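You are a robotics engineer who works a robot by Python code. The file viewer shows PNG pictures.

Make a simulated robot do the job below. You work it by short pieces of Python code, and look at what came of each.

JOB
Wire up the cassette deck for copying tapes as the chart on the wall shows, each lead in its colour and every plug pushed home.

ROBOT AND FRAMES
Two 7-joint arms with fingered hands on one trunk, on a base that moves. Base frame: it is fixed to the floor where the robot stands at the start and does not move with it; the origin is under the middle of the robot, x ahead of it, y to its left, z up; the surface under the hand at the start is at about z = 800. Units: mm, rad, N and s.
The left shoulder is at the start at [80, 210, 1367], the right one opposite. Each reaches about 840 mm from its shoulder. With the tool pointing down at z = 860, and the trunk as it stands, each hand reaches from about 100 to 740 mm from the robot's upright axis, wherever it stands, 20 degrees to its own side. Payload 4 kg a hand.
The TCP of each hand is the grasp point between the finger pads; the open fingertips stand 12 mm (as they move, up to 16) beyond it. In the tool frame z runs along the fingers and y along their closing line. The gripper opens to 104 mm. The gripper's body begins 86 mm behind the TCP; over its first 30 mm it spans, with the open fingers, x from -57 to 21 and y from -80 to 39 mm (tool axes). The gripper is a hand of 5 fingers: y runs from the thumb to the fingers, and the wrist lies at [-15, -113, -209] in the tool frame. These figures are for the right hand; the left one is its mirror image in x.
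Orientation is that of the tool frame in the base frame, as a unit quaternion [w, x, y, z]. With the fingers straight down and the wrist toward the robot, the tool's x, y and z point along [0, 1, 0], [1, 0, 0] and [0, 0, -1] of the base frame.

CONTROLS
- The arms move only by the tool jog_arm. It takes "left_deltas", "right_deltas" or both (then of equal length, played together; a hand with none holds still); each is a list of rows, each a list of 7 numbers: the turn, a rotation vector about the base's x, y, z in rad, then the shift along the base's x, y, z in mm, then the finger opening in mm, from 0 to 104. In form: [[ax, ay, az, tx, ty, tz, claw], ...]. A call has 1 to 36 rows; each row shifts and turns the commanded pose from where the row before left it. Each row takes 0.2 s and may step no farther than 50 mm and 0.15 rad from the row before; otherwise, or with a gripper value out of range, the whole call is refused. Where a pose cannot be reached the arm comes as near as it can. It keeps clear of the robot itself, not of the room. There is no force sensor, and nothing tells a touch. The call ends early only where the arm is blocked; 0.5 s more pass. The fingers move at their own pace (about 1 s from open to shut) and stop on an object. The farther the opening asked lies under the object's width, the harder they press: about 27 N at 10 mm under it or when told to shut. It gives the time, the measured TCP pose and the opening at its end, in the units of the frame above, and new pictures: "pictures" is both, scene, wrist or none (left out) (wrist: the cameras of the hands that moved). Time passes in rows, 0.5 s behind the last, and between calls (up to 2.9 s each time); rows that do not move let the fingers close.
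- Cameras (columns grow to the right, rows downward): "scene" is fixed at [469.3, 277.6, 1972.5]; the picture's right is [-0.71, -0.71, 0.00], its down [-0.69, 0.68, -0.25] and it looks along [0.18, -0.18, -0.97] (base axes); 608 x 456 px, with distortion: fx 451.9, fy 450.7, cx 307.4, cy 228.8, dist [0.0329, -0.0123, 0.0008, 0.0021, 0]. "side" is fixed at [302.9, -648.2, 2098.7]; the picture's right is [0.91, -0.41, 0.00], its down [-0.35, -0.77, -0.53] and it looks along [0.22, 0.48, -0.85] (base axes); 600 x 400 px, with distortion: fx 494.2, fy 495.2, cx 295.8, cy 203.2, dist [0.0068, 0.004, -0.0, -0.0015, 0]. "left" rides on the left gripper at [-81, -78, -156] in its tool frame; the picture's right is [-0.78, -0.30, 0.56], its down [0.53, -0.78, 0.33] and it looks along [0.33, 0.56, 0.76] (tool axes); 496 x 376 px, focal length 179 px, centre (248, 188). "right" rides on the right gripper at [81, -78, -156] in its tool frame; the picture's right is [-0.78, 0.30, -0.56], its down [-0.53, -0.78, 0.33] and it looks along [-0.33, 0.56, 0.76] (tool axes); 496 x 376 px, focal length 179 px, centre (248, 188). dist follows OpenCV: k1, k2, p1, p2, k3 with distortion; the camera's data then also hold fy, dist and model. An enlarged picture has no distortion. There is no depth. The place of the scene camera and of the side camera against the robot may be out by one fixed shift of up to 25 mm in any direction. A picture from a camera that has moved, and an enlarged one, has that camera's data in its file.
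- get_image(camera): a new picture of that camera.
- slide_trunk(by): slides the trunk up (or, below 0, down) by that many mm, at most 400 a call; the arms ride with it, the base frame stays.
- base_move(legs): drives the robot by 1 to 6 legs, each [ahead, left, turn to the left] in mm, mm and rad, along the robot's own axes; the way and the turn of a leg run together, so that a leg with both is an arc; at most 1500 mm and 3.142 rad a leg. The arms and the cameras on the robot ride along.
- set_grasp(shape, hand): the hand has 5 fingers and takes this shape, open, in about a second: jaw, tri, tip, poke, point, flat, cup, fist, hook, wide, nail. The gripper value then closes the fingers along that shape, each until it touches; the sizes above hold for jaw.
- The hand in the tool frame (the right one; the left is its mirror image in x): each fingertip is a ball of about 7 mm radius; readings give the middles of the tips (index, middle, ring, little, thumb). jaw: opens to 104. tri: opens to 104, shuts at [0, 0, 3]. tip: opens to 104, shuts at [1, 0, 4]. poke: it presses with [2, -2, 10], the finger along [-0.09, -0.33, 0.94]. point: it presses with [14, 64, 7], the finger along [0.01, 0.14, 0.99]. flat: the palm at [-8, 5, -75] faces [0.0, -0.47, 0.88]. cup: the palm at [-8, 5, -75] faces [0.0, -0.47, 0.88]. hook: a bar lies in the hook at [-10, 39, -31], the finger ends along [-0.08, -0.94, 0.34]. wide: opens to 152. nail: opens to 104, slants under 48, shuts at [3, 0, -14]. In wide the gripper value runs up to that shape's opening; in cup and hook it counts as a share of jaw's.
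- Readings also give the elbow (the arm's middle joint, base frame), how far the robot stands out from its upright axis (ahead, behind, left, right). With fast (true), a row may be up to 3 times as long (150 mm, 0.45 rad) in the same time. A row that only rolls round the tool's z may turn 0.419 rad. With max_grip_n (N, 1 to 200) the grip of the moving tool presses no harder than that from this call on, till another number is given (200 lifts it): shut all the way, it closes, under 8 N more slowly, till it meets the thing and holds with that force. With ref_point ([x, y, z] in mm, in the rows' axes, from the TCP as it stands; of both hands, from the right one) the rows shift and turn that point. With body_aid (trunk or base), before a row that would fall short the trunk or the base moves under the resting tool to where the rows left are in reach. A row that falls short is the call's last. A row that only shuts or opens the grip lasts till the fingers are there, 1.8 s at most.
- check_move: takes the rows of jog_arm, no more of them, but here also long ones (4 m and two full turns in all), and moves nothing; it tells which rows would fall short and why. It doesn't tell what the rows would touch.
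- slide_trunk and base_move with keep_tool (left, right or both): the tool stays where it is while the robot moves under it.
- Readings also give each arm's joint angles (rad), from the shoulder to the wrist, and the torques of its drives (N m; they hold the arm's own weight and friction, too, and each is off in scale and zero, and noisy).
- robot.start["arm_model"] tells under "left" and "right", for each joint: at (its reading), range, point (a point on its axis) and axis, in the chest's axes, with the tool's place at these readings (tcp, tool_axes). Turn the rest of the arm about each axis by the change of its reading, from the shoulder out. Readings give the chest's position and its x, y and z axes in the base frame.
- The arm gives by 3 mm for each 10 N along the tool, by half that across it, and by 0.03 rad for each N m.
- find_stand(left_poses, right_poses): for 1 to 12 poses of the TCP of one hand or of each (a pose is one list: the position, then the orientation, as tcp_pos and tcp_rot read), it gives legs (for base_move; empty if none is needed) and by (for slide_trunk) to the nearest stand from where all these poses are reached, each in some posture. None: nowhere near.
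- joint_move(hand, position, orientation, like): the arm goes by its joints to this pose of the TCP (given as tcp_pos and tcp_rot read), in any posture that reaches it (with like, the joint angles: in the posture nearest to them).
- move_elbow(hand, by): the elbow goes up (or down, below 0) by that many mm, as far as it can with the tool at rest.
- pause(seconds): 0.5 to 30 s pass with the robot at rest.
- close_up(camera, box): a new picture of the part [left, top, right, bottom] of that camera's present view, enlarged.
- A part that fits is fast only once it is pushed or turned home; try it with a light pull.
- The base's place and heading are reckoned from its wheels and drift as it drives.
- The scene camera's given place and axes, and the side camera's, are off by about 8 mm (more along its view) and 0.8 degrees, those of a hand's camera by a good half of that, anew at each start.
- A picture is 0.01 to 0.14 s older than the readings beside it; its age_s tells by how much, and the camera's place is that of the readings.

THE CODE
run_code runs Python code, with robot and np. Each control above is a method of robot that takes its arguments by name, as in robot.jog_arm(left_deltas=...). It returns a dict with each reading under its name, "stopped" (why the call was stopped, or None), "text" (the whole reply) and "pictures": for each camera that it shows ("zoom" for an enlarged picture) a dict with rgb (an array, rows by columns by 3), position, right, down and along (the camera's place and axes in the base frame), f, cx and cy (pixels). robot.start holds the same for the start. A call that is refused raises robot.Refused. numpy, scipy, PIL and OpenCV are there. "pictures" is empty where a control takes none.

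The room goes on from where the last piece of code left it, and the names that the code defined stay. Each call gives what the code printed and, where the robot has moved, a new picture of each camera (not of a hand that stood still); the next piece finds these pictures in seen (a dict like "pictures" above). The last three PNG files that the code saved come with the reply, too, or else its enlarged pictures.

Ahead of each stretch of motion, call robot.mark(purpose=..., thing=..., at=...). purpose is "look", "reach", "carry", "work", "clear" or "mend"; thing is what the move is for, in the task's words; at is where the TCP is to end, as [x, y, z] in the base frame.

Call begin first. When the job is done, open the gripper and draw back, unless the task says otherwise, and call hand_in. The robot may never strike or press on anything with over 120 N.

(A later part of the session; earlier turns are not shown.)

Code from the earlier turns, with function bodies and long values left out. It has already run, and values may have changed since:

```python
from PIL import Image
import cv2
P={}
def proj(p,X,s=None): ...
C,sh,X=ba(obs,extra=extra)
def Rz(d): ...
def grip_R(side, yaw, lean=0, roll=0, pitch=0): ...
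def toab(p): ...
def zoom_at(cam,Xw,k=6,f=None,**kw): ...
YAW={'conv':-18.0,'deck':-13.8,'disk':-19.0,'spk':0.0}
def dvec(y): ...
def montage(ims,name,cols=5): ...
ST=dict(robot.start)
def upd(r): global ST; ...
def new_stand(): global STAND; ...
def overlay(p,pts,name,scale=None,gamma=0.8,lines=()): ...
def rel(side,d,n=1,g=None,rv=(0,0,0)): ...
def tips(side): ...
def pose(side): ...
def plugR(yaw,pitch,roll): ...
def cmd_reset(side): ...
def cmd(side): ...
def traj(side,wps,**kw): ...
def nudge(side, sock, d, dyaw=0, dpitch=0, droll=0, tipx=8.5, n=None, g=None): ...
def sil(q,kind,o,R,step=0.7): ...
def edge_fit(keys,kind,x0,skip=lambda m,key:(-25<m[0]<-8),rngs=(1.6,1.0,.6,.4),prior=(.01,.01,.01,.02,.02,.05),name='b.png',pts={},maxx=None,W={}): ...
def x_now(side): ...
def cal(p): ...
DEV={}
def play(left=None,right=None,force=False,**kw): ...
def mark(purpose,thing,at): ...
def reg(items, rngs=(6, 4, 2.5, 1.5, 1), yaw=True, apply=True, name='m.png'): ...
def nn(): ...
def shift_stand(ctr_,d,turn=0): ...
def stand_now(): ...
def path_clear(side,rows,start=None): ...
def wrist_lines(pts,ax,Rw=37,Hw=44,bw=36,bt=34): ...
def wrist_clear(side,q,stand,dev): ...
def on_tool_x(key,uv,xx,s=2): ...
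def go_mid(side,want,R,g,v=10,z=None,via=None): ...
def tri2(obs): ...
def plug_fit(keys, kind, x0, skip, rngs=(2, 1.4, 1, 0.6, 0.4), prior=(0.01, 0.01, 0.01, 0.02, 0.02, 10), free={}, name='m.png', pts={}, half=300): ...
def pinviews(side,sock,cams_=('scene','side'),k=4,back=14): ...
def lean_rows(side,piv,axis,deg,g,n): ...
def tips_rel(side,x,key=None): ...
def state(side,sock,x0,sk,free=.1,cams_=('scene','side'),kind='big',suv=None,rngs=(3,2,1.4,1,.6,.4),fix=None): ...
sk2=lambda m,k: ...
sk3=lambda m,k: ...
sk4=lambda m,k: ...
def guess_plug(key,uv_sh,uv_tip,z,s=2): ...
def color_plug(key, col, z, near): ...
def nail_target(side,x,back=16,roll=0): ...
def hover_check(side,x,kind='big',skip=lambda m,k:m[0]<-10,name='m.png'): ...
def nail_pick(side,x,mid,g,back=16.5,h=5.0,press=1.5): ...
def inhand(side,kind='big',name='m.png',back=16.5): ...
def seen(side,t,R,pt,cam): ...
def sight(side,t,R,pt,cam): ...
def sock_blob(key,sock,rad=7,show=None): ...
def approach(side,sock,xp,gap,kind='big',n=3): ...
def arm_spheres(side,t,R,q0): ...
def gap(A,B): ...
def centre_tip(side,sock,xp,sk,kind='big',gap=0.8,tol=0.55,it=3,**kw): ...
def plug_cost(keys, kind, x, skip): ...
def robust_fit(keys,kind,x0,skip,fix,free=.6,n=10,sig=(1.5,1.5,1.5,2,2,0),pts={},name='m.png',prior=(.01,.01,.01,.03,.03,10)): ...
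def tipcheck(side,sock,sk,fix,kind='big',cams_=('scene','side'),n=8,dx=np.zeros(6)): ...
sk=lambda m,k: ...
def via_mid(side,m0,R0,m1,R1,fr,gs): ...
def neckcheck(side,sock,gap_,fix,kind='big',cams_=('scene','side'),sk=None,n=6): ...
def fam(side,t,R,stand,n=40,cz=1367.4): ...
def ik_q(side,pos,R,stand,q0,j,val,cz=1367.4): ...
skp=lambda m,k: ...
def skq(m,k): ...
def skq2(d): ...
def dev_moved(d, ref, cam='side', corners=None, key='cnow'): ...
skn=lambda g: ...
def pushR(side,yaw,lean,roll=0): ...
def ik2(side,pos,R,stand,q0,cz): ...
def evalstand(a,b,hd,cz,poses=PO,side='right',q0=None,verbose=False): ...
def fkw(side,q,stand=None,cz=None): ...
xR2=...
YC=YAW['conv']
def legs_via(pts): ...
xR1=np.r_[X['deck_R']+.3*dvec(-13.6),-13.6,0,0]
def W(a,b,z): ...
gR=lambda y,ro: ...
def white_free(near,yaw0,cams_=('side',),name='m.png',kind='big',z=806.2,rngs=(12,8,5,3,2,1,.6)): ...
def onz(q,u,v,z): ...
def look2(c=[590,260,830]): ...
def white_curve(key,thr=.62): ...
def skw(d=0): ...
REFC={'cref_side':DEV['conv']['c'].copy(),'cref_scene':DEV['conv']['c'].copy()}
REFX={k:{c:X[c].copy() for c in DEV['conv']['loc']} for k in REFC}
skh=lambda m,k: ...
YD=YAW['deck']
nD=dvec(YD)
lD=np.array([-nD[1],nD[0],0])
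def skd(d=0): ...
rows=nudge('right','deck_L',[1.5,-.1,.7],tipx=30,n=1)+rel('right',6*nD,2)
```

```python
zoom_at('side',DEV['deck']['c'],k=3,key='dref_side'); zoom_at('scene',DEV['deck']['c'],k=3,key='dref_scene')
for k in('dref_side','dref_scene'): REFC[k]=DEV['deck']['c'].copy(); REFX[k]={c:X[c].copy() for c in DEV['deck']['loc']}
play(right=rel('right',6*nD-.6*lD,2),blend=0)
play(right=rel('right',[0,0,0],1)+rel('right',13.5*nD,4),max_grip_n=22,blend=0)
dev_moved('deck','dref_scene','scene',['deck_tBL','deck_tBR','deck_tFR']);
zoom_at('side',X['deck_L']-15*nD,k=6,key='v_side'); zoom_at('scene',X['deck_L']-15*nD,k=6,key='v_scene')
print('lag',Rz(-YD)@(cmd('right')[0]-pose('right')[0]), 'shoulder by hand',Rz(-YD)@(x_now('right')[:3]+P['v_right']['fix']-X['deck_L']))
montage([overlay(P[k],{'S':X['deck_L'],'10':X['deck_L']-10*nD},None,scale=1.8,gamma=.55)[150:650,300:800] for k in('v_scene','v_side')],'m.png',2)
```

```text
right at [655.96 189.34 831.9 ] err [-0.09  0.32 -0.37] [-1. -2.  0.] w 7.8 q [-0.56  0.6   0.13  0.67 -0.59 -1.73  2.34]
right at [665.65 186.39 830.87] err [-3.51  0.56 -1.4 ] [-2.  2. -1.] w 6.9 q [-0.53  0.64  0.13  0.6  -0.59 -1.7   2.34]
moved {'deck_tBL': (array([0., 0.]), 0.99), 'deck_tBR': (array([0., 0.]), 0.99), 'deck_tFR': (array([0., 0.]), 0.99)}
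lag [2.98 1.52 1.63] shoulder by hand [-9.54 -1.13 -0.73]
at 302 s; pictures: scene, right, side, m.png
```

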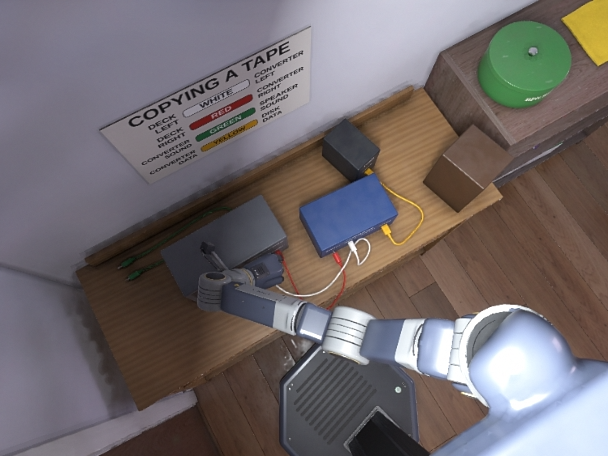

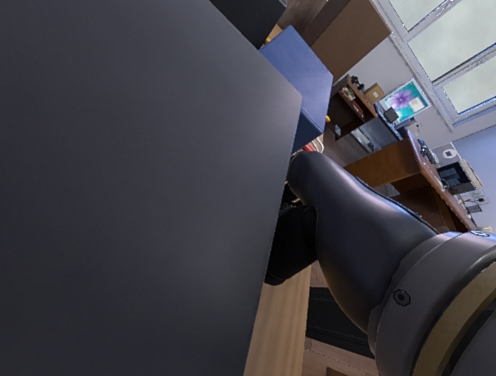

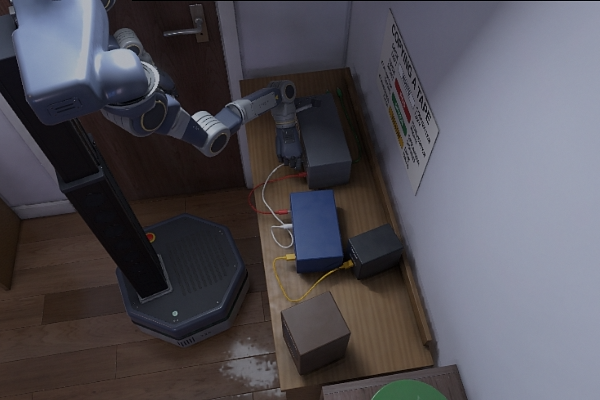

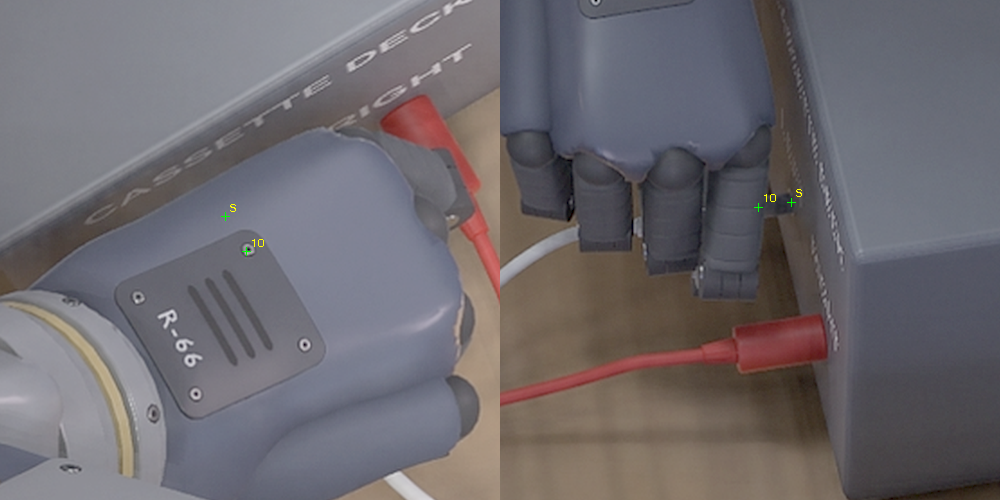

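```python
fx=P['v_right']['fix'].copy(); xs=np.r_[X['deck_L']-10*nD,YD,0,0]
T_=tips('right'); mid=Rz(-YD)@((T_[0]+T_[4])/2+fx-xs[:3]); print(mid)
lag=Rz(-YD)@(cmd('right')[0]-pose('right')[0])-np.array([-.8,.9,.8])
d=Rz(YD)@(np.array([-35,0,.8])-mid); print(Rz(-YD)@d)
rows=rel('right',-Rz(YD)@lag,1,g=19)+rel('right',[0,0,0],1,g=19)+rel('right',d,3,g=19)
play(right=rows,blend=0)
x=neckcheck('right','deck_L',10,fx.copy(),cams_=('side','scene'),sk=lambda m,k:m[0]>5 or (k=='v_right' and (m[0]>-18 or m[0]<-35)) or (k=='v_side' and m[0]<-14) or (k=='v_scene' and m[0]<0))
```

```text
[-17.2   -1.08   2.6 ]
[-17.8    1.08  -1.8 ]
right at [648.39 191.62 829.18] err [ 0.1   0.24 -0.47] [-1. -1.  1.] w 19.4 q [-0.57  0.58  0.13  0.7  -0.58 -1.73  2.35]
edge strength [ 5.36 19.38 15.7 ]
v_right fix [ 3.98  1.1  -0.94]
  v_right 24 med|e| 0.06;  v_side 84 med|e| 0.00;  v_scene 25 med|e| 0.05;
fit [687.48 184.84 840.21 -14.81   2.98  -0.  ]
tip vs socket (along,left,up) [-10.16  -0.19  -0.57] yaw err -1.2 pitch 3.0 roll -0.0
index [-32.36 -18.41   2.76] thumb [-34.68  17.2    3.81] mid [-33.52  -0.61   3.28]
lag [-0.3  -0.06  1.09] w 19.4
at 303 s; pictures: scene, right, side, m.png
```

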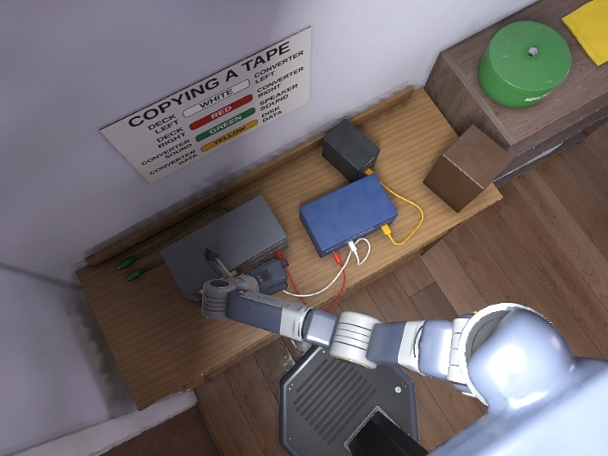

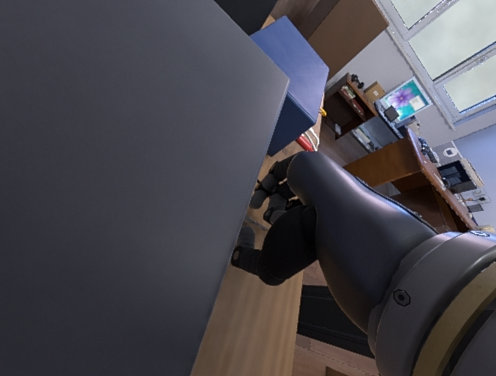

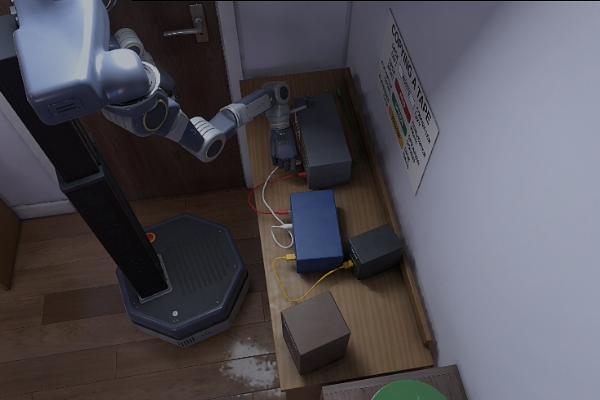

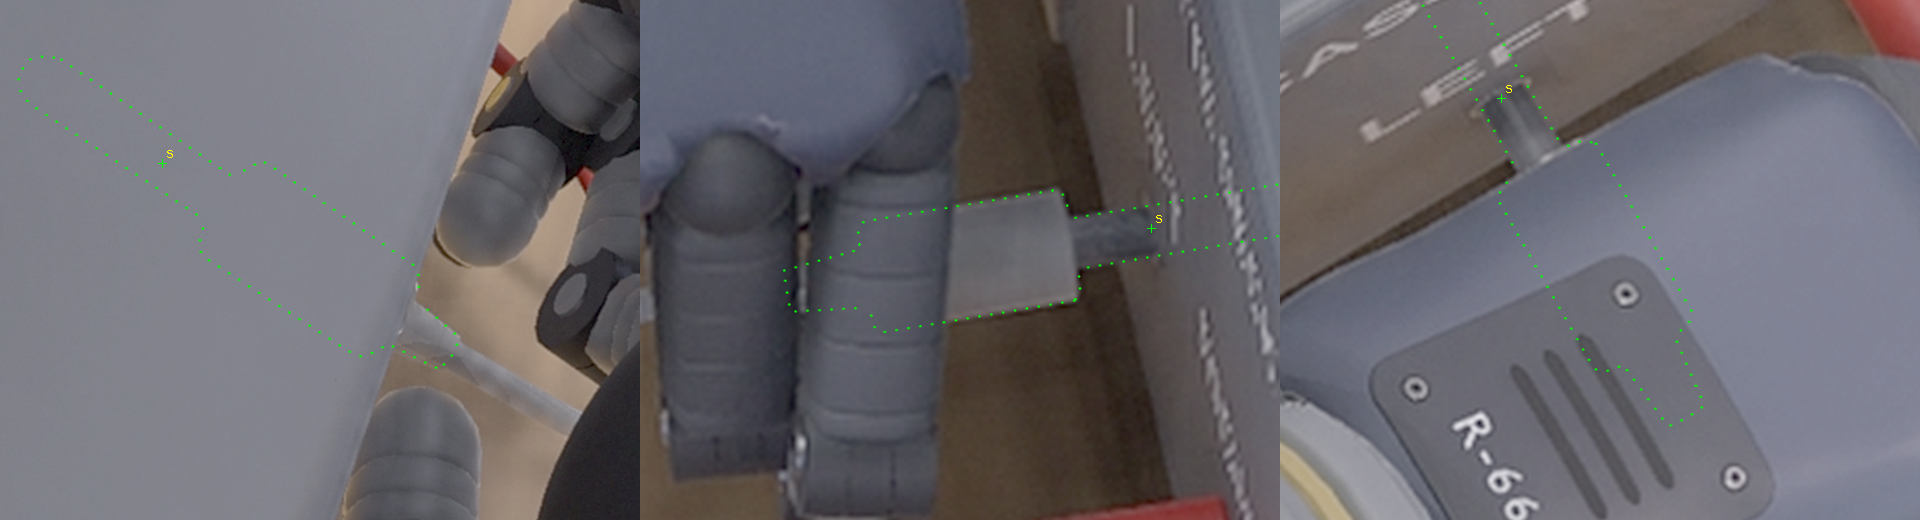

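```python
play(right=rel('right',-1.2*nD+[0,0,-.8]+.3*lD,1,g=0),max_grip_n=14,blend=0)
play(right=rel('right',17.5*nD-.4*lD,6,g=0),blend=0)
dev_moved('deck','dref_scene','scene',['deck_tBL','deck_tBR','deck_tFR']);
def flush(sock,side='right',cams_=('scene','side'),bl=26):
    y=YAW[sock.split('_')[0]]; n=dvec(y); ims=[]
    for c in cams_:
        if zoom_at(c,X[sock]-12*n,k=6,key='f_'+c) is None: continue
        q=cal(P['f_'+c]); s=4; im=overlay(P['f_'+c],{'S':X[sock]},None,scale=s,gamma=.55)
        S,pm=sil(q,'big' if bl==26 and sock[-1] in'LR' else 'small',X[sock],plugR(y,0,0),1.5)
        for a in S[S[:,0]<.5][:,3:5]: cv2.circle(im,tuple(np.round(((a+.5)*s-.5)*16).astype(int)),10,(0,255,0),-1,cv2.LINE_AA,4)
        c_=proj(q,X[sock]-12*n,s).astype(int); ims.append(im[max(c_[1]-260,0):c_[1]+260,max(c_[0]-320,0):c_[0]+320])
    montage(ims,'m.png',3)
    if side: print('lag',Rz(-y)@(cmd(side)[0]-pose(side)[0]))
flush('deck_L')
```

```text
right at [647.43 192.47 828.09] err [ 0.23  0.52 -0.76] [-1. -2. -0.] w 7.7 q [-0.58  0.58  0.13  0.69 -0.58 -1.73  2.35]
right at [660.19 187.06 829.04] err [-3.93 -0.38  0.2 ] [-1.  2. -2.] w 0.1 q [-0.54  0.63  0.13  0.62 -0.59 -1.7   2.34]
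moved {'deck_tBL': (array([0., 0.]), 0.98), 'deck_tBR': (array([0., 0.]), 0.99), 'deck_tFR': (array([0., 0.]), 0.99)}
lag [4.   2.34 1.06]
at 306 s; pictures: scene, right, side, m.png
```

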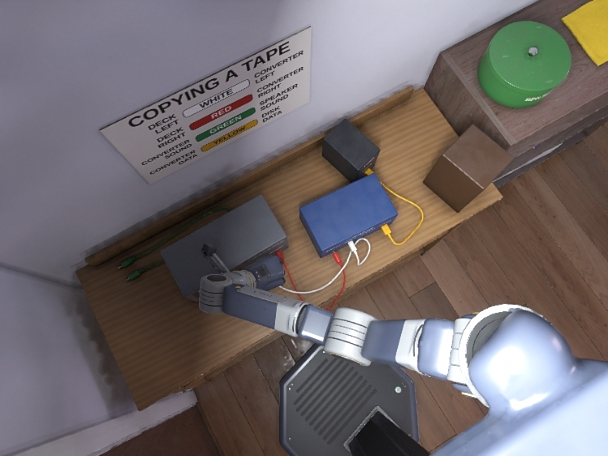

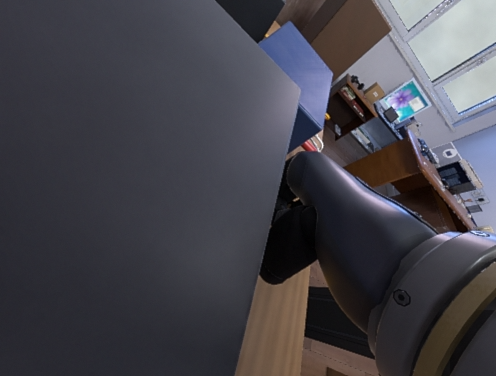

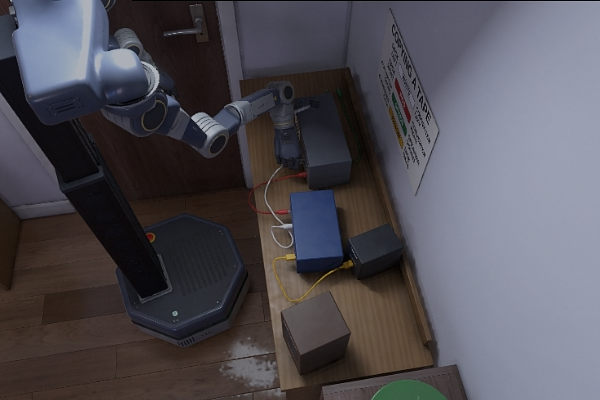

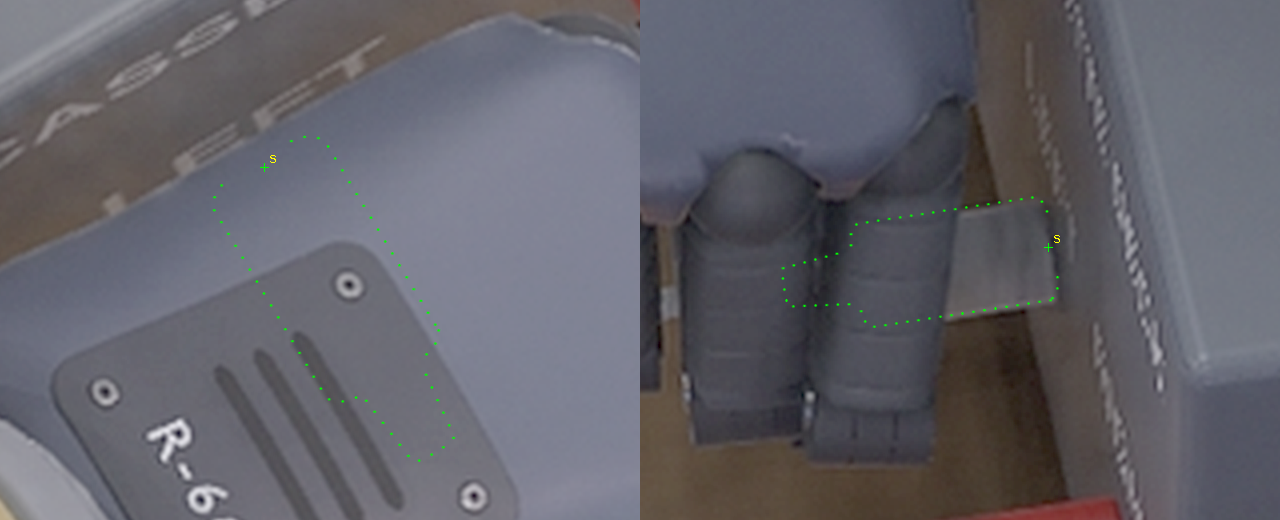

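```python
play(right=rel('right',3*nD-.5*lD,1,g=0)+rel('right',[0,0,0],1,g=0),blend=0); print(Rz(-YD)@(cmd('right')[0]-pose('right')[0]))
flush('deck_L',cams_=('side',)); A=np.array(Image.open('m.png'))
play(right=rel('right',-11*nD,3,g=0),blend=0)
dev_moved('deck','dref_scene','scene',['deck_tBL','deck_tBR','deck_tFR']);
flush('deck_L',cams_=('side',)); B=np.array(Image.open('m.png')); montage([A,B],'m.png',2)
```

```text
right at [660.71 187.86 828.61] err [-6.2   1.62 -0.23] [-1.  4. -2.] w 0.1 q [-0.54  0.63  0.13  0.61 -0.59 -1.7   2.34]
[ 6.58 -0.01  1.62]
lag [ 6.58 -0.01  1.62]
right at [659.14 188.67 829.65] err [ 2.91 -0.18  0.8 ] [-1. -5. -0.] w 0.1 q [-0.55  0.61  0.13  0.65 -0.59 -1.71  2.34]
moved {'deck_tBL': (array([0., 0.]), 0.99), 'deck_tBR': (array([0., 0.]), 0.99), 'deck_tFR': (array([0., 0.]), 0.99)}
lag [-3.09  0.18 -0.24]
at 307 s; pictures: scene, side, m.png
```

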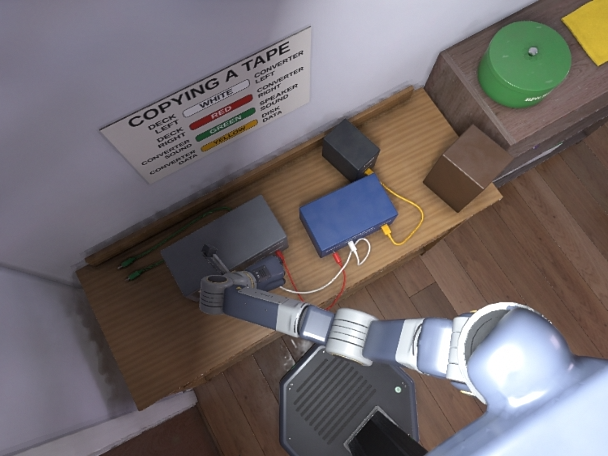

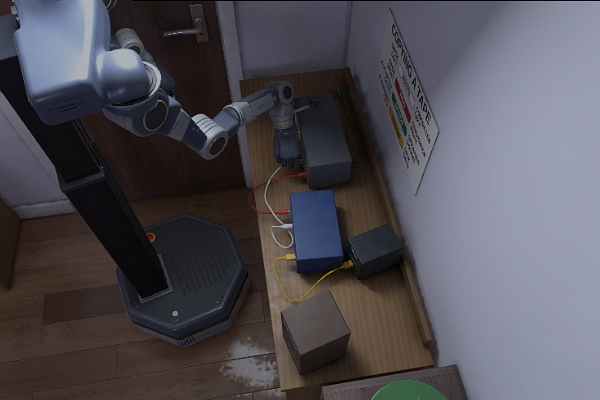

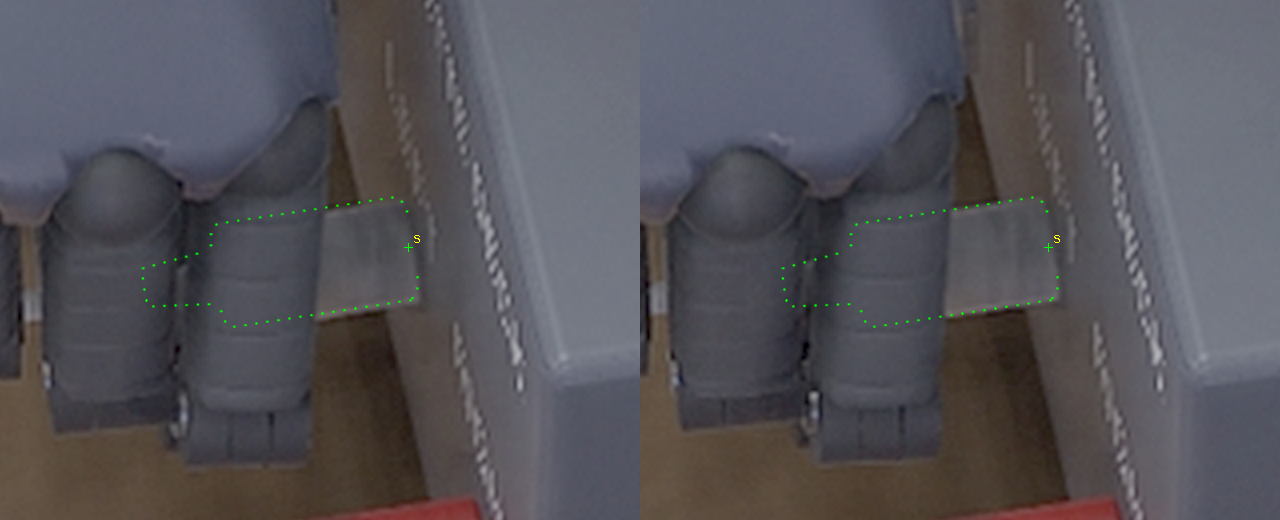

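```python
gg=np.array([925,430,806.]); zoom_at('scene',gg,k=6,key='gs'); zoom_at('side',gg,k=6,key='gd')
GP=[]
for s in([908,449],[947,441]):
    x=edge_fit(['gs'],'small',np.r_[s,805.2,82,0,0],skip=lambda m,k:m[0]<-26,prior=(.01,.01,5,.01,3,3),name=None,rngs=(6,4,3,2,1,.6)); GP.append(x); print(toab(x[:3]))
xb=edge_fit(['gs','gd'],'small',GP[1],skip=lambda m,k:m[0]<-26,prior=(.01,.01,.01,.01,3,3),name=None,rngs=(3,2,1,.6))
ims=[]
for k in('gs','gd'):
    im=overlay(P[k],{},None,scale=1.5,gamma=.45)
    for x in (GP[0],xb):
        for a in sil(cal(P[k]),'small',x[:3],plugR(*x[3:]),2)[0][:,3:5]: cv2.circle(im,tuple(np.round(((a+.5)*1.5-.5)*16).astype(int)),10,(255,255,0),-1,cv2.LINE_AA,4)
    ims.append(im)
montage(ims,'m.png',2)
tg,Rg=nail_target('right',GP[0],back=17)
def upR(yaw,lean): return grip_R('right',yaw,lean,0)
PG={'pick':(tg,Rg),'l1':(tg+[-5,0,200],upR(80,15)),'l2':(W(745,635,1300),upR(78,50)),'l3':(W(720,625,1600),upR(75,80))}
for a,b,hd,cz in[(115,341,45,1367),(115,341,45,1250),(140,380,40,1367),(140,380,40,1280),(140,400,35,1280),(140,400,45,1367),(140,420,45,1367),(140,380,50,1320)]:
    print(a,b,hd,cz,np.round(evalstand(a,b,hd,cz,PG,q0=[-.3,.5,0,1,-.3,-1.2,1.2]),2))
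evalstand(140,400,45,1320,PG,q0=[-.3,.5,0,1,-.3,-1.2,1.2],verbose=True)
```

```text
gs 127 med|e| 0.06;
fit [915.78 452.69 805.2   78.59   0.    -0.  ]
[773.26 667.56]
  gs 128 med|e| 0.06;
fit [955.16 444.71 805.2   78.53   0.     0.  ]
[813.39 669.7 ]
  gs 128 med|e| 0.05;  gd 102 med|e| 0.02;
fit [954.48 444.5  806.7   78.53   0.01   0.  ]
115 341 45 1367 [  0.32 306.97]
115 341 45 1250 [  0.25 324.85]
140 380 40 1367 [  0.3 279.4]
140 380 40 1280 [  0.19 291.35]
140 400 35 1280 [  0.35 290.37]
140 400 45 1367 [  0.25 269.06]
140 420 45 1367 [  0.31 263.02]
140 380 50 1320 [  0.19 287.6 ]
pick [ 0.11  0.42  0.35  0.99 -0.59 -0.88  0.77] e 0.0 el [ 187. -214. 1039.] wr [ 461. -335. 1007.]
l1 [-0.09  0.52  0.71  1.62 -0.31 -1.32  0.34] e 0.0 el [ 216. -185. 1053.] wr [ 411. -364. 1196.]
l2 [-0.16  1.44  1.06  1.92 -0.55 -1.81  0.  ] e 0.1 el [ 370. -147. 1273.] wr [ 305. -399. 1423.]
l3 [ 1.09  1.69 -0.24  1.59  0.99 -1.58  1.72] e 0.0 el [ 215. -478. 1336.] wr [ 251. -391. 1621.]
at 307 s; pictures: m.png
```

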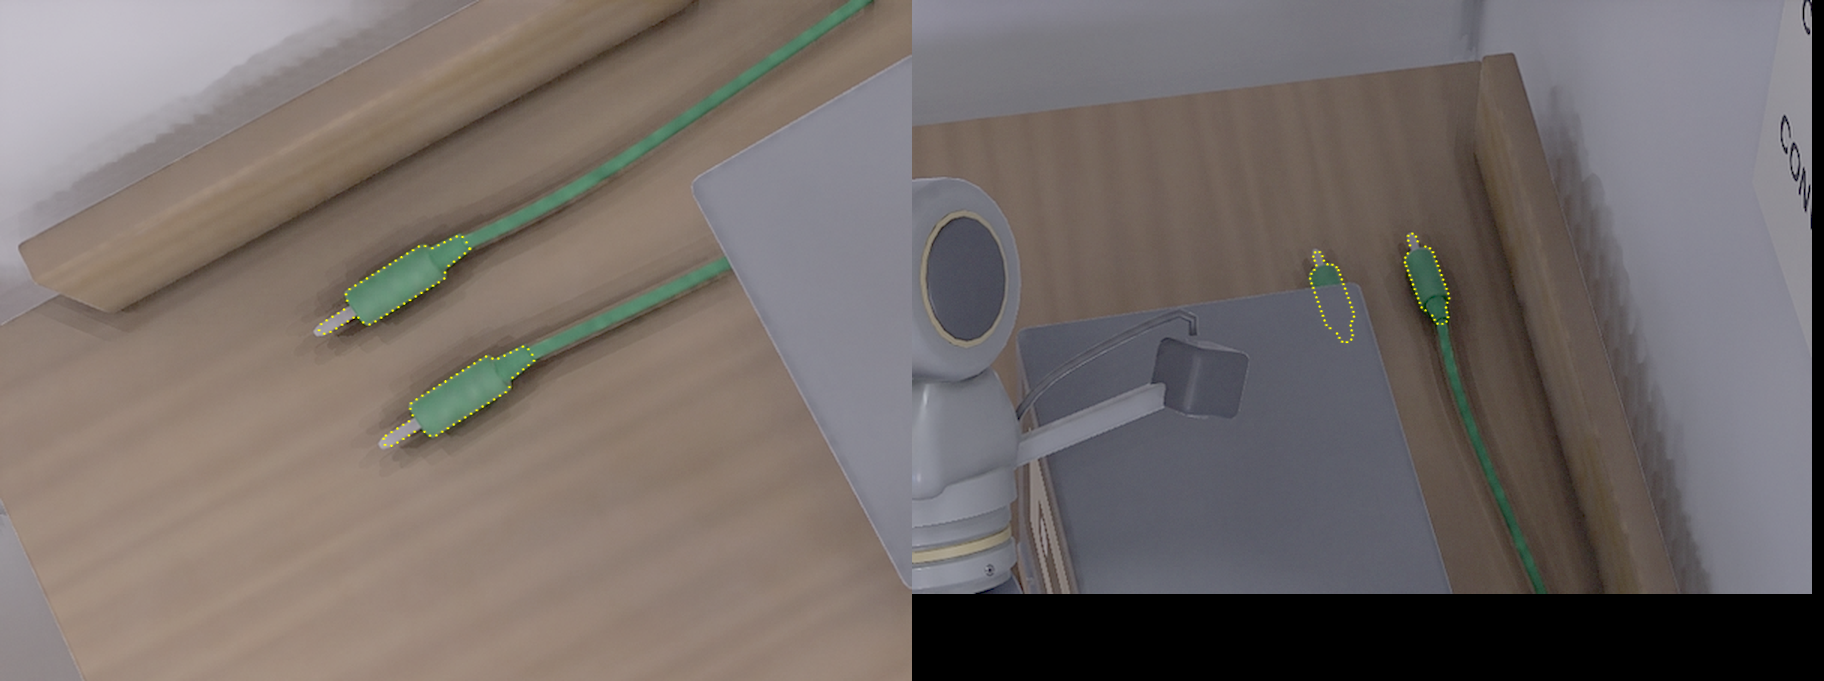

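```python
evalstand(115,341,42,1367,PG,q0=[-.3,.5,0,1,-.3,-1.2,1.2],verbose=True)
PS={'lay':(W(640,150,1560),upR(25,80)),'mid':(W(520,-50,1280),upR(10,45)),
 'spk':(X['spk_S']-36*dvec(0)+[0,0,-10],grip_R('right',0,8,-18)),
 'pick2':(W(625,130,888),grip_R('right',45,0,0)),
 'convS':(X['conv_S']-36*dvec(YC)+[0,0,-10],grip_R('right',YC,0,5)),
 'pushR':(X['conv_R']-40*dvec(YC)+[0,0,-13],grip_R('right',YC,0,5))}
res=[]
for a in(30,80,130):
  for b in(-40,40,120):
    for hd in(-14.5,0,15):
        w,d=evalstand(a,b,hd,1367,PS,q0=[-.3,.2,0,1.5,-.4,-1.4,1.6]); res.append((w,d,a,b,hd))
for r_ in sorted(res,key=lambda r:-min(r[0],.5)-min(r[1],220)/300)[:10]: print(np.round(r_,2))
```

```text
pick [ 0.19  0.8   0.02  0.23 -0.74 -0.66  1.24] e 0.1 el [ 278. -247. 1144.] wr [ 540. -298. 1007.]
l1 [ 0.02  0.59  0.42  1.25 -0.34 -1.12  0.57] e 0.0 el [ 233. -205. 1109.] wr [ 492. -330. 1196.]
l2 [ 0.51  0.85 -0.04  1.75  0.31 -1.59  0.96] e 0.0 el [ 265. -315. 1155.] wr [ 389. -371. 1423.]
l3 [ 0.91  1.55 -0.39  1.59  0.83 -1.42  1.73] e 0.0 el [ 257. -452. 1344.] wr [ 334. -366. 1621.]
[  0.17 217.54  30.   120.     0.  ]
[  0.1  207.02  30.    40.    15.  ]
[  0.   214.57  30.   120.    15.  ]
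[  0.01 199.24  80.   120.     0.  ]
[  0.06 179.06 130.   120.   -14.5 ]
[ -0.01 191.65  80.   120.   -14.5 ]
[ -0.01 163.35 130.    40.     0.  ]
[ -0.01 144.07 130.   -40.    15.  ]
[ -0.24 194.59  80.    40.    15.  ]
[ -0.46 183.19  80.    40.     0.  ]
at 307 s; pictures: none, as the robot has not moved
```

```python
for s in[(30,120,0,1367),(80,120,0,1367),(80,120,0,1440),(60,80,5,1440)]:
    print(s); evalstand(*s,PS,q0=[-.3,.2,0,1.5,-.4,-1.4,1.6],verbose=True)
```

```text
(30, 120, 0, 1367)
lay [-0.69  1.41  0.37  1.69 -0.85 -1.4   1.26] e 0.0 el [ 302.  -18. 1301.] wr [ 361. -109. 1581.]
mid [-0.89  0.97  0.89  2.39 -1.05 -1.58  0.64] e 0.1 el [ 219.  -14. 1187.] wr [ 256. -203. 1417.]
spk [-0.35 -0.23  0.52  1.4  -0.94 -1.09  1.86] e 0.0 el [  -3. -229. 1079.] wr [ 279. -287.  991.]
pick2 [-0.44  0.52  0.19  0.99 -0.69 -1.22  1.19] e 0.0 el [ 198. -150. 1097.] wr [ 488.  -70. 1097.]
convS [-0.65  0.53  0.6   0.87 -0.78 -1.63  2.13] e 0.0 el [ 183. -117. 1101.] wr [ 475.  -67. 1049.]
pushR [-0.72  0.91  1.22  0.36 -1.44 -1.45  2.36] e 0.0 el [ 244.  -42. 1179.] wr [ 504.   29. 1046.]
(80, 120, 0, 1367)
lay [-0.91  1.45  0.44  1.82 -1.03 -1.39  1.14] e 0.0 el [ 255.   29. 1314.] wr [ 313.  -96. 1582.]
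mid [-0.98  0.94  0.8   2.54 -1.17 -1.68  0.6 ] e 0.1 el [ 199.   -9. 1178.] wr [ 208. -190. 1417.]
spk [-0.16 -0.38  0.32  1.51 -0.96 -1.08  1.93] e 0.0 el [ -47. -223. 1095.] wr [ 230. -275.  991.]
pick2 [-0.47  0.37  0.1   1.19 -0.64 -1.32  1.24] e 0.0 el [ 160. -167. 1081.] wr [ 439.  -57. 1097.]
convS [-0.6   0.34  0.27  1.07 -0.52 -1.77  2.25] e 0.0 el [ 146. -159. 1079.] wr [ 427.  -55. 1049.]
pushR [-0.77  0.64  0.45  0.66 -0.65 -1.69  2.42] e 0.0 el [ 194.  -89. 1117.] wr [ 456.   41. 1046.]
(80, 120, 0, 1440)
lay [-0.91  1.18  0.48  1.98 -0.93 -1.34  1.22] e 0.0 el [ 239.   10. 1310.] wr [ 313.  -96. 1582.]
mid [-0.63  0.13  0.49  2.57 -0.68 -1.79  1.32] e 0.8 el [  91. -191. 1140.] wr [ 209. -190. 1417.]
spk [-0.26 -0.27  0.39  1.17 -1.09 -0.98  2.17] e 0.0 el [ -16. -228. 1156.] wr [ 230. -275.  991.]
pick2 [-0.48  0.39  0.12  0.92 -0.71 -1.12  1.4 ] e 0.0 el [ 164. -164. 1155.] wr [ 439.  -57. 1097.]
convS [-0.56  0.41  0.26  0.74 -0.53 -1.52  2.37] e 0.0 el [ 164. -152. 1157.] wr [ 427.  -55. 1049.]
pushR [-0.63  0.84  1.08  0.06 -1.39 -1.33  2.62] e 0.7 el [ 245.  -69. 1233.] wr [ 455.   41. 1047.]
(60, 80, 5, 1440)
lay [-0.79  1.14  0.39  1.91 -0.94 -1.36  1.35] e 0.0 el [ 262.  -16. 1300.] wr [ 335.  -92. 1581.]
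mid [-0.68  0.17  0.48  2.51 -0.82 -1.81  1.37] e 0.1 el [ 102. -181. 1142.] wr [ 222. -177. 1417.]
spk [-0.26 -0.26  0.36  1.16 -1.05 -1.08  2.21] e 0.0 el [ -12. -227. 1155.] wr [ 238. -263.  991.]
pick2 [-0.5   0.48  0.27  0.81 -0.8  -1.1   1.43] e 0.0 el [ 184. -148. 1165.] wr [ 465.  -64. 1097.]
convS [-0.62  0.53  0.59  0.61 -0.76 -1.46  2.37] e 0.0 el [ 186. -121. 1173.] wr [ 453.  -61. 1049.]
pushR [-0.55  0.86  1.03  0.03 -1.34 -1.31  2.65] e 12.6 el [ 260.  -79. 1237.] wr [ 476.   23. 1055.]
at 307 s; pictures: none, as the robot has not moved
```

```python
mark('clear','white plug at deck LEFT',cmd('right')[0]+[0,0,160])
play(right=rel('right',2.3*nD,1,g=21)+rel('right',[0,0,0],1,g=21),blend=0)
t0,R0=cmd('right'); sn=stand_now()
park=np.r_[sn[0],sn[1],0]+Rz(sn[2])@np.array([515,-195,1010.]); print(toab(park))
rows=traj('right',[(t0-10*nD+[0,0,45],R0,21),(t0-12*nD+[0,-12,140],gR(0,0),21),(park,gR(36,0),21)],v=38)
path_clear('right',rows); r=play(right=rows)
flush('deck_L',side=None)
```

```text
right at [658.86 188.42 828.91] err [0.4  0.13 0.06] [-1. -2. -0.] w 21.6 q [-0.55  0.61  0.13  0.64 -0.59 -1.71  2.34]
[660.59 284.89]
clearance {'deck': 25} q [-1.12  0.88  1.42  1.56 -1.26 -1.16  0.67]
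right at [ 709.81  108.68 1009.47] err [-1.08 -1.73 -0.53] [-2. -1. -3.] w 21.7 q [-0.4   0.41  0.18  1.57 -0.67 -1.67  1.02]
at 311 s; pictures: scene, right, side, m.png
```

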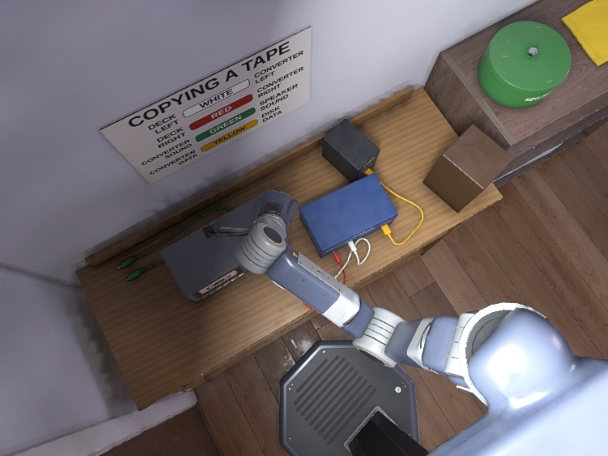

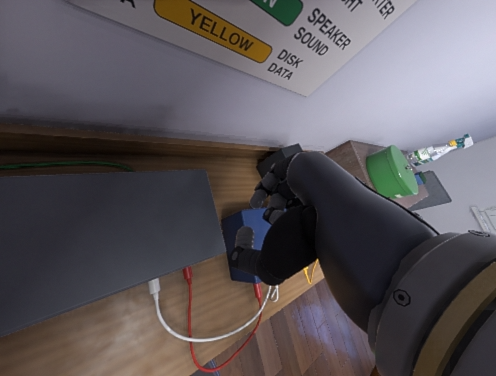

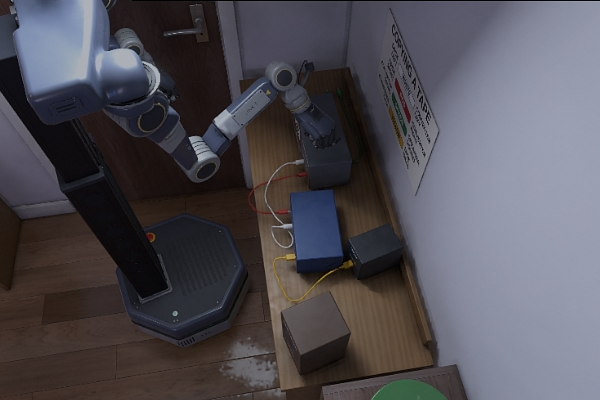

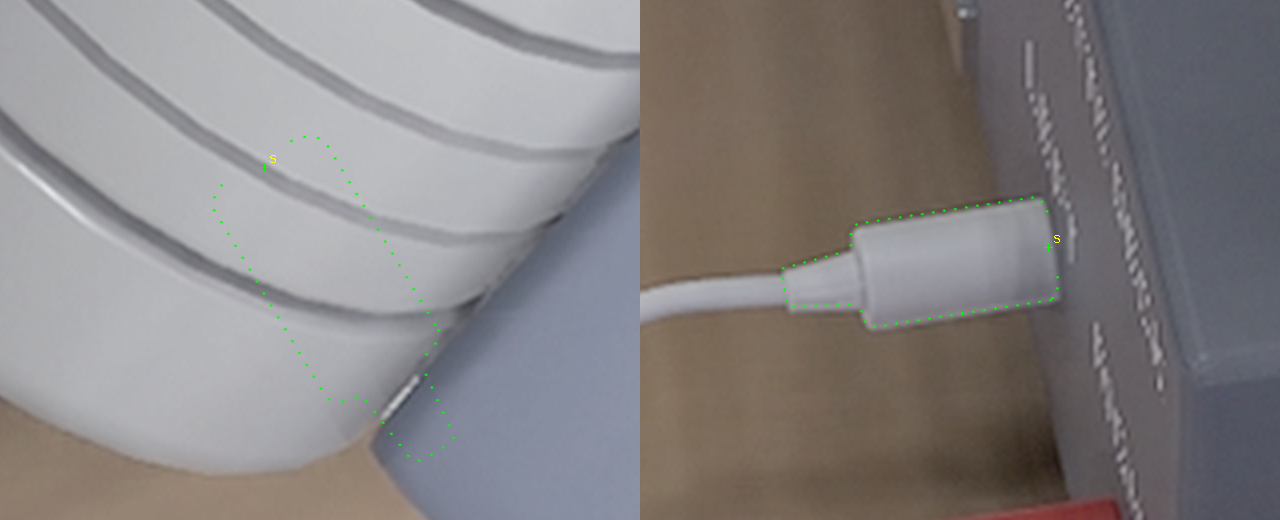

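```python
for hd,a,b in((14,121,351),(28,127,360),(42,132,370)):
    evalstand(a,b,hd,1367,{'park':cmd('right')},verbose=True)
evalstand(132,370,42,1367,PG,q0=[-.3,.5,0,1,-.3,-1.2,1.2],verbose=True)
```

```text
park [-0.39  0.24  0.47  1.81 -0.67 -1.65  0.91] e 0.0 el [ 126. -181. 1072.] wr [ 386. -216. 1219.]
park [ 0.6   0.04 -0.21  2.   -0.54 -1.66  0.89] e 0.0 el [  71. -208. 1067.] wr [ 312. -306. 1219.]
park [-0.39 -0.25  1.11  2.11 -0.31 -1.63  0.93] e 0.0 el [  -4. -225. 1079.] wr [ 217. -373. 1219.]
pick [ 0.16  0.6   0.12  0.56 -0.69 -0.73  1.07] e 0.0 el [ 232. -233. 1109.] wr [ 507. -300. 1007.]
l1 [ 0.03  0.49  0.41  1.4  -0.29 -1.17  0.55] e 0.0 el [ 206. -205. 1094.] wr [ 459. -332. 1196.]
l2 [ 0.47  0.81  0.08  1.87  0.29 -1.69  0.89] e 0.1 el [ 262. -301. 1146.] wr [ 355. -373. 1423.]
l3 [ 0.9   1.52 -0.28  1.68  0.82 -1.55  1.69] e 0.1 el [ 261. -447. 1334.] wr [ 300. -368. 1621.]
at 311 s; pictures: none, as the robot has not moved
```

```python
mark('reach','green plug for speaker SOUND',tg)
L=legs_via([(132,370,42)]); print(L)
r=upd(robot.base_move(legs=L,keep_tool='right')); new_stand(); cmd_reset('left'); cmd_reset('right'); sn=stand_now(); print(sn,toab(sn[:2]+[0]),ST['stands out'],pose('right')[0],ST['right_joint angles'],ST['chest position'])
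xWD=np.r_[X['deck_L']+.2*nD,YD,0,0]
zoom_at('right',xWD[:3]-12*nD,k=5,key='gr1'); zoom_at('right',xR2[:3]-12*dvec(YC),k=5,key='gr2')
items=[('gr1','big',xWD,lambda m:m[0]>-8),('gr1','big',xR1,lambda m:m[0]>-8)]
z=reg(items,rngs=(6,4,2.5,1.5,1),yaw=False,apply=False)
```

```text
[[36.01169705347928, 15.696682535742363, 0.718676284379015]]
[np.float64(216.5547609599649), np.float64(331.75333773639176), np.float64(42.82068845202805)] [126.59 375.41] [270.0, 270.0, 280.0, 550.0] [ 712.97  115.45 1008.64] [0.162, -0.134, 0.674, 2.124, -0.386, -1.567, 0.77] [231.8, 327.8, 1368.7]
reg shift [ 1.43 -0.65  0.27] turn -0.00 med 0.10
at 317 s; pictures: scene, right, left, side, m.png
```

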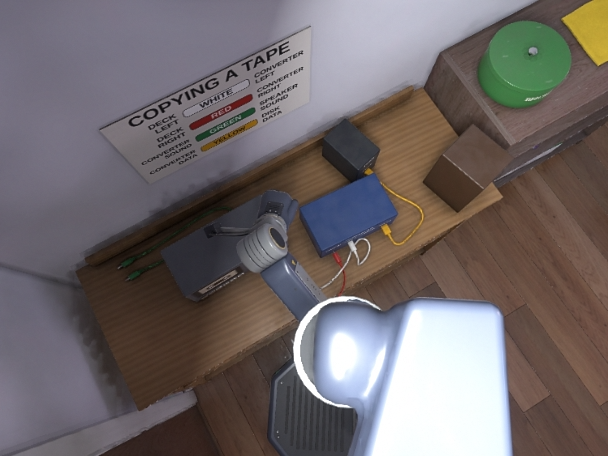

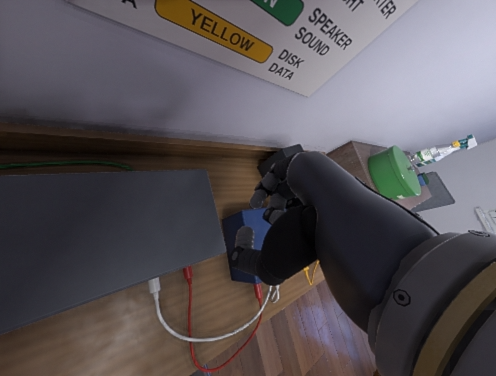

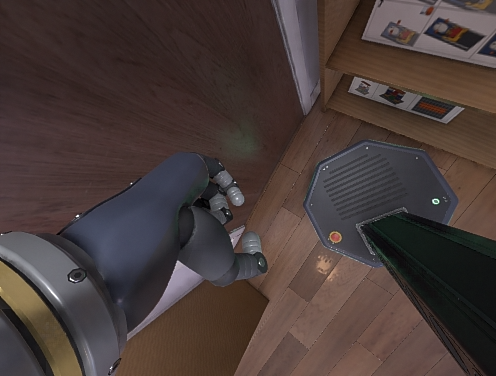

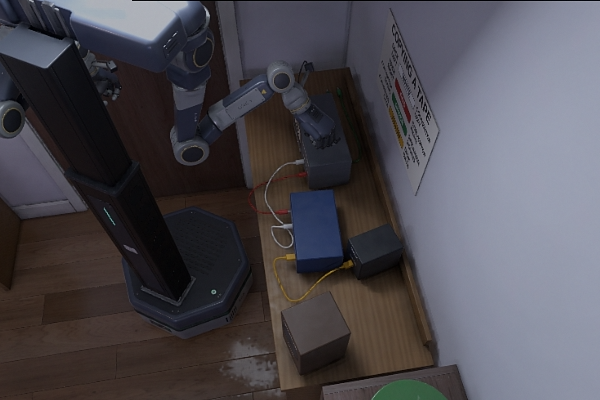

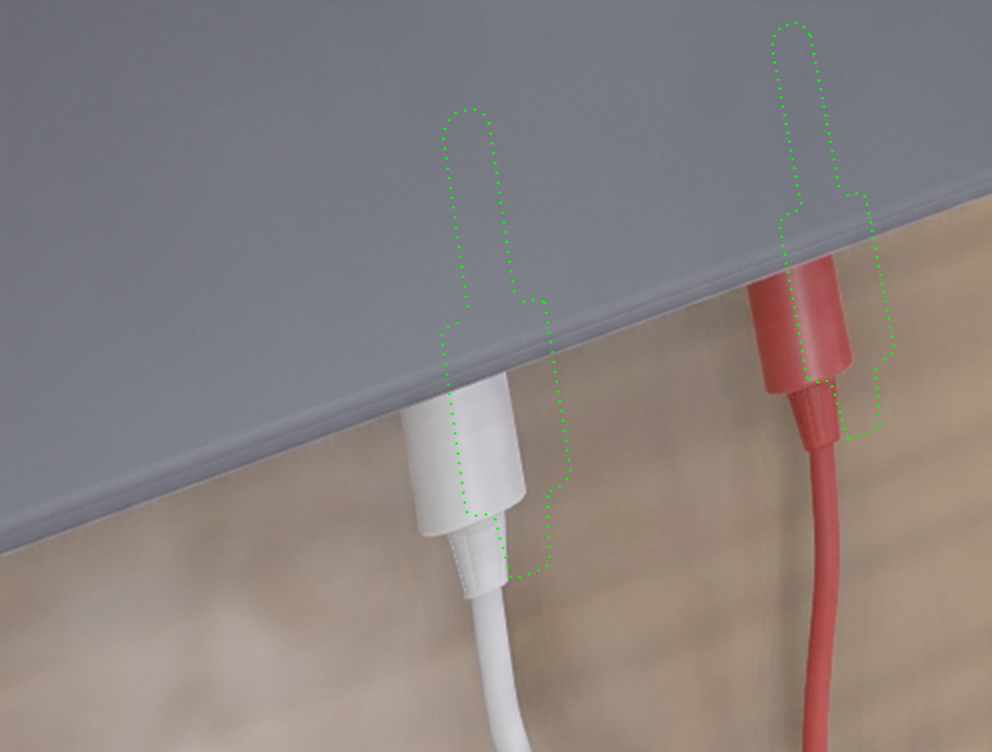

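```python
shift_stand(np.r_[sn[0],sn[1],0],[0,0,0],-0.6)
z=reg(items,rngs=(4,2.5,1.5,1),yaw=False,apply=False)
shift_stand(np.mean([i[2][:3] for i in items],0),[z[0],z[1],0],0); cmd_reset('left'); cmd_reset('right'); print(stand_now(),pose('right')[0])
xg=GP[0].copy(); xg[:2]+=[-.7,-.2]; xg[2]=806.3
tg,Rg=nail_target('right',xg,back=17)
t0,R0=cmd('right')
rows=traj('right',[(W(735,520,1000),gR(66,0),22),(tg+[-6,0,150],Rg,22),(tg+[-2,0,70],Rg,22),(tg+[0,0,22],Rg,22)],v=38)
path_clear('right',rows); print(len(rows),robot.check_move(right_deltas=rows)['text'][:200])
```

```text
reg shift [ 2.47 -1.45  4.89] turn -0.00 med 0.10
[np.float64(219.02684417109825), np.float64(330.3078428372622), np.float64(42.22068845202805)] [ 713.15  108.82 1008.64]
clearance {'deck': 49, 'wall': 35, 'lwall': 30} q [-0.14  0.66  0.93  0.71 -1.02 -0.67  0.76]
16 every row is in reach
right fingertips at the last pose, as now bent (base frame): [[934.0, 440.0, 835.0], [910.0, 433.0, 868.0], [904.0, 418.0, 876.0], [901.0, 407.0, 883.0], [898.0, 447.0, 836.0]]
at 317 s; pictures: scene, side, m.png
```

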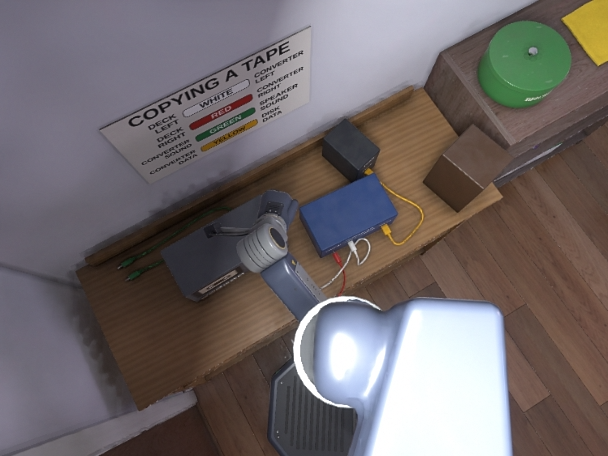

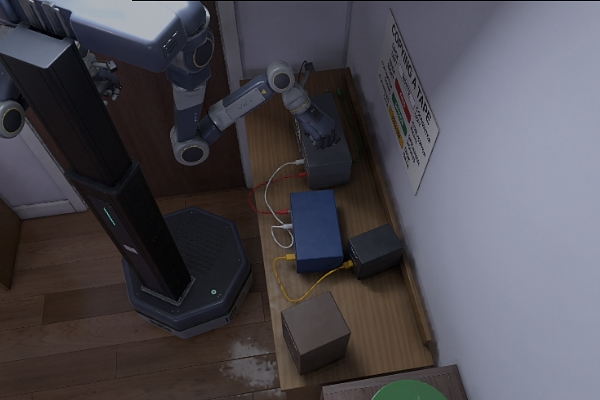

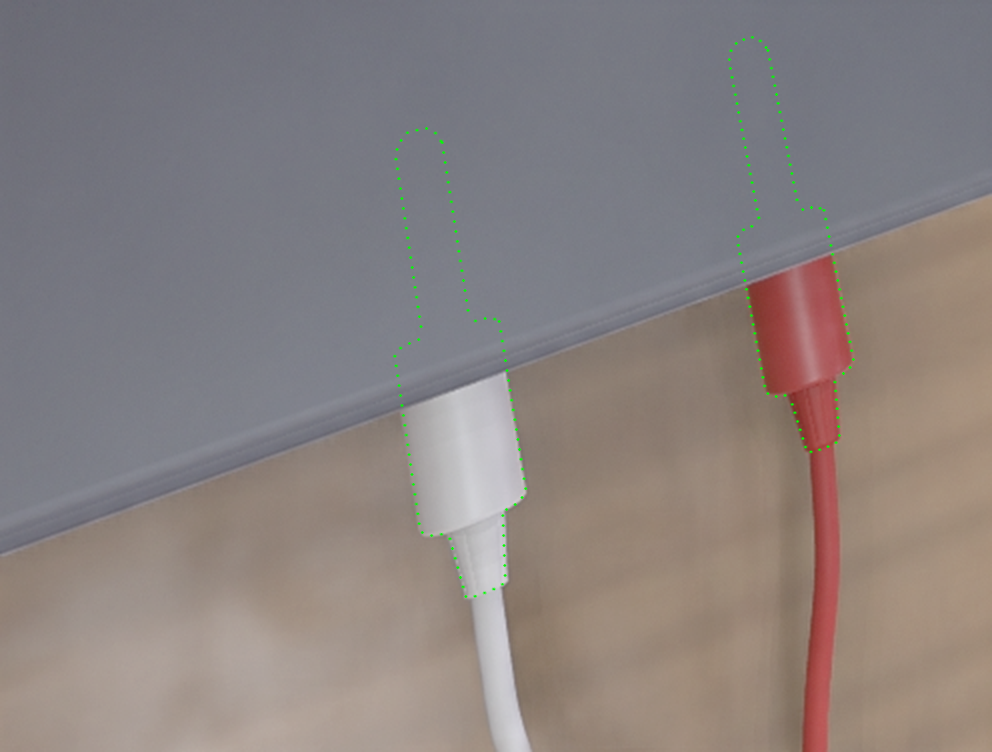

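```python
r=play(right=rows)
key='v_right'; zoom_at('right',xg[:3]-10*dvec(xg[3])+[0,0,8],k=4,scale=2,key=key)
o=color_plug(key,'green',xg[2],xg[:3]-13*dvec(xg[3])); print(o[:2])
xx,mid=hover_check('right',xg,kind='small')
```

```text
right at [914.   433.85 821.42] err [2.48 0.56 0.82] [ 5. -1. -5.] w 21.7 q [ 0.06  0.56  0.33  0.73 -0.71 -0.8   0.94]
[(array([911.71, 440.8 , 806.3 ]), np.float64(-96.32410655069255)), (array([951.1 , 432.63, 806.3 ]), np.float64(-94.2081955804062))]
  v_right 70 med|e| 0.05;
fit [914.05 452.86 806.31  78.84  -0.    -0.  ]
index [-17.27 -21.84  28.63] thumb [-17.17  16.06  30.26] mid [-17.22  -2.89  29.45]
at 321 s; pictures: scene, right, side, m.png
```

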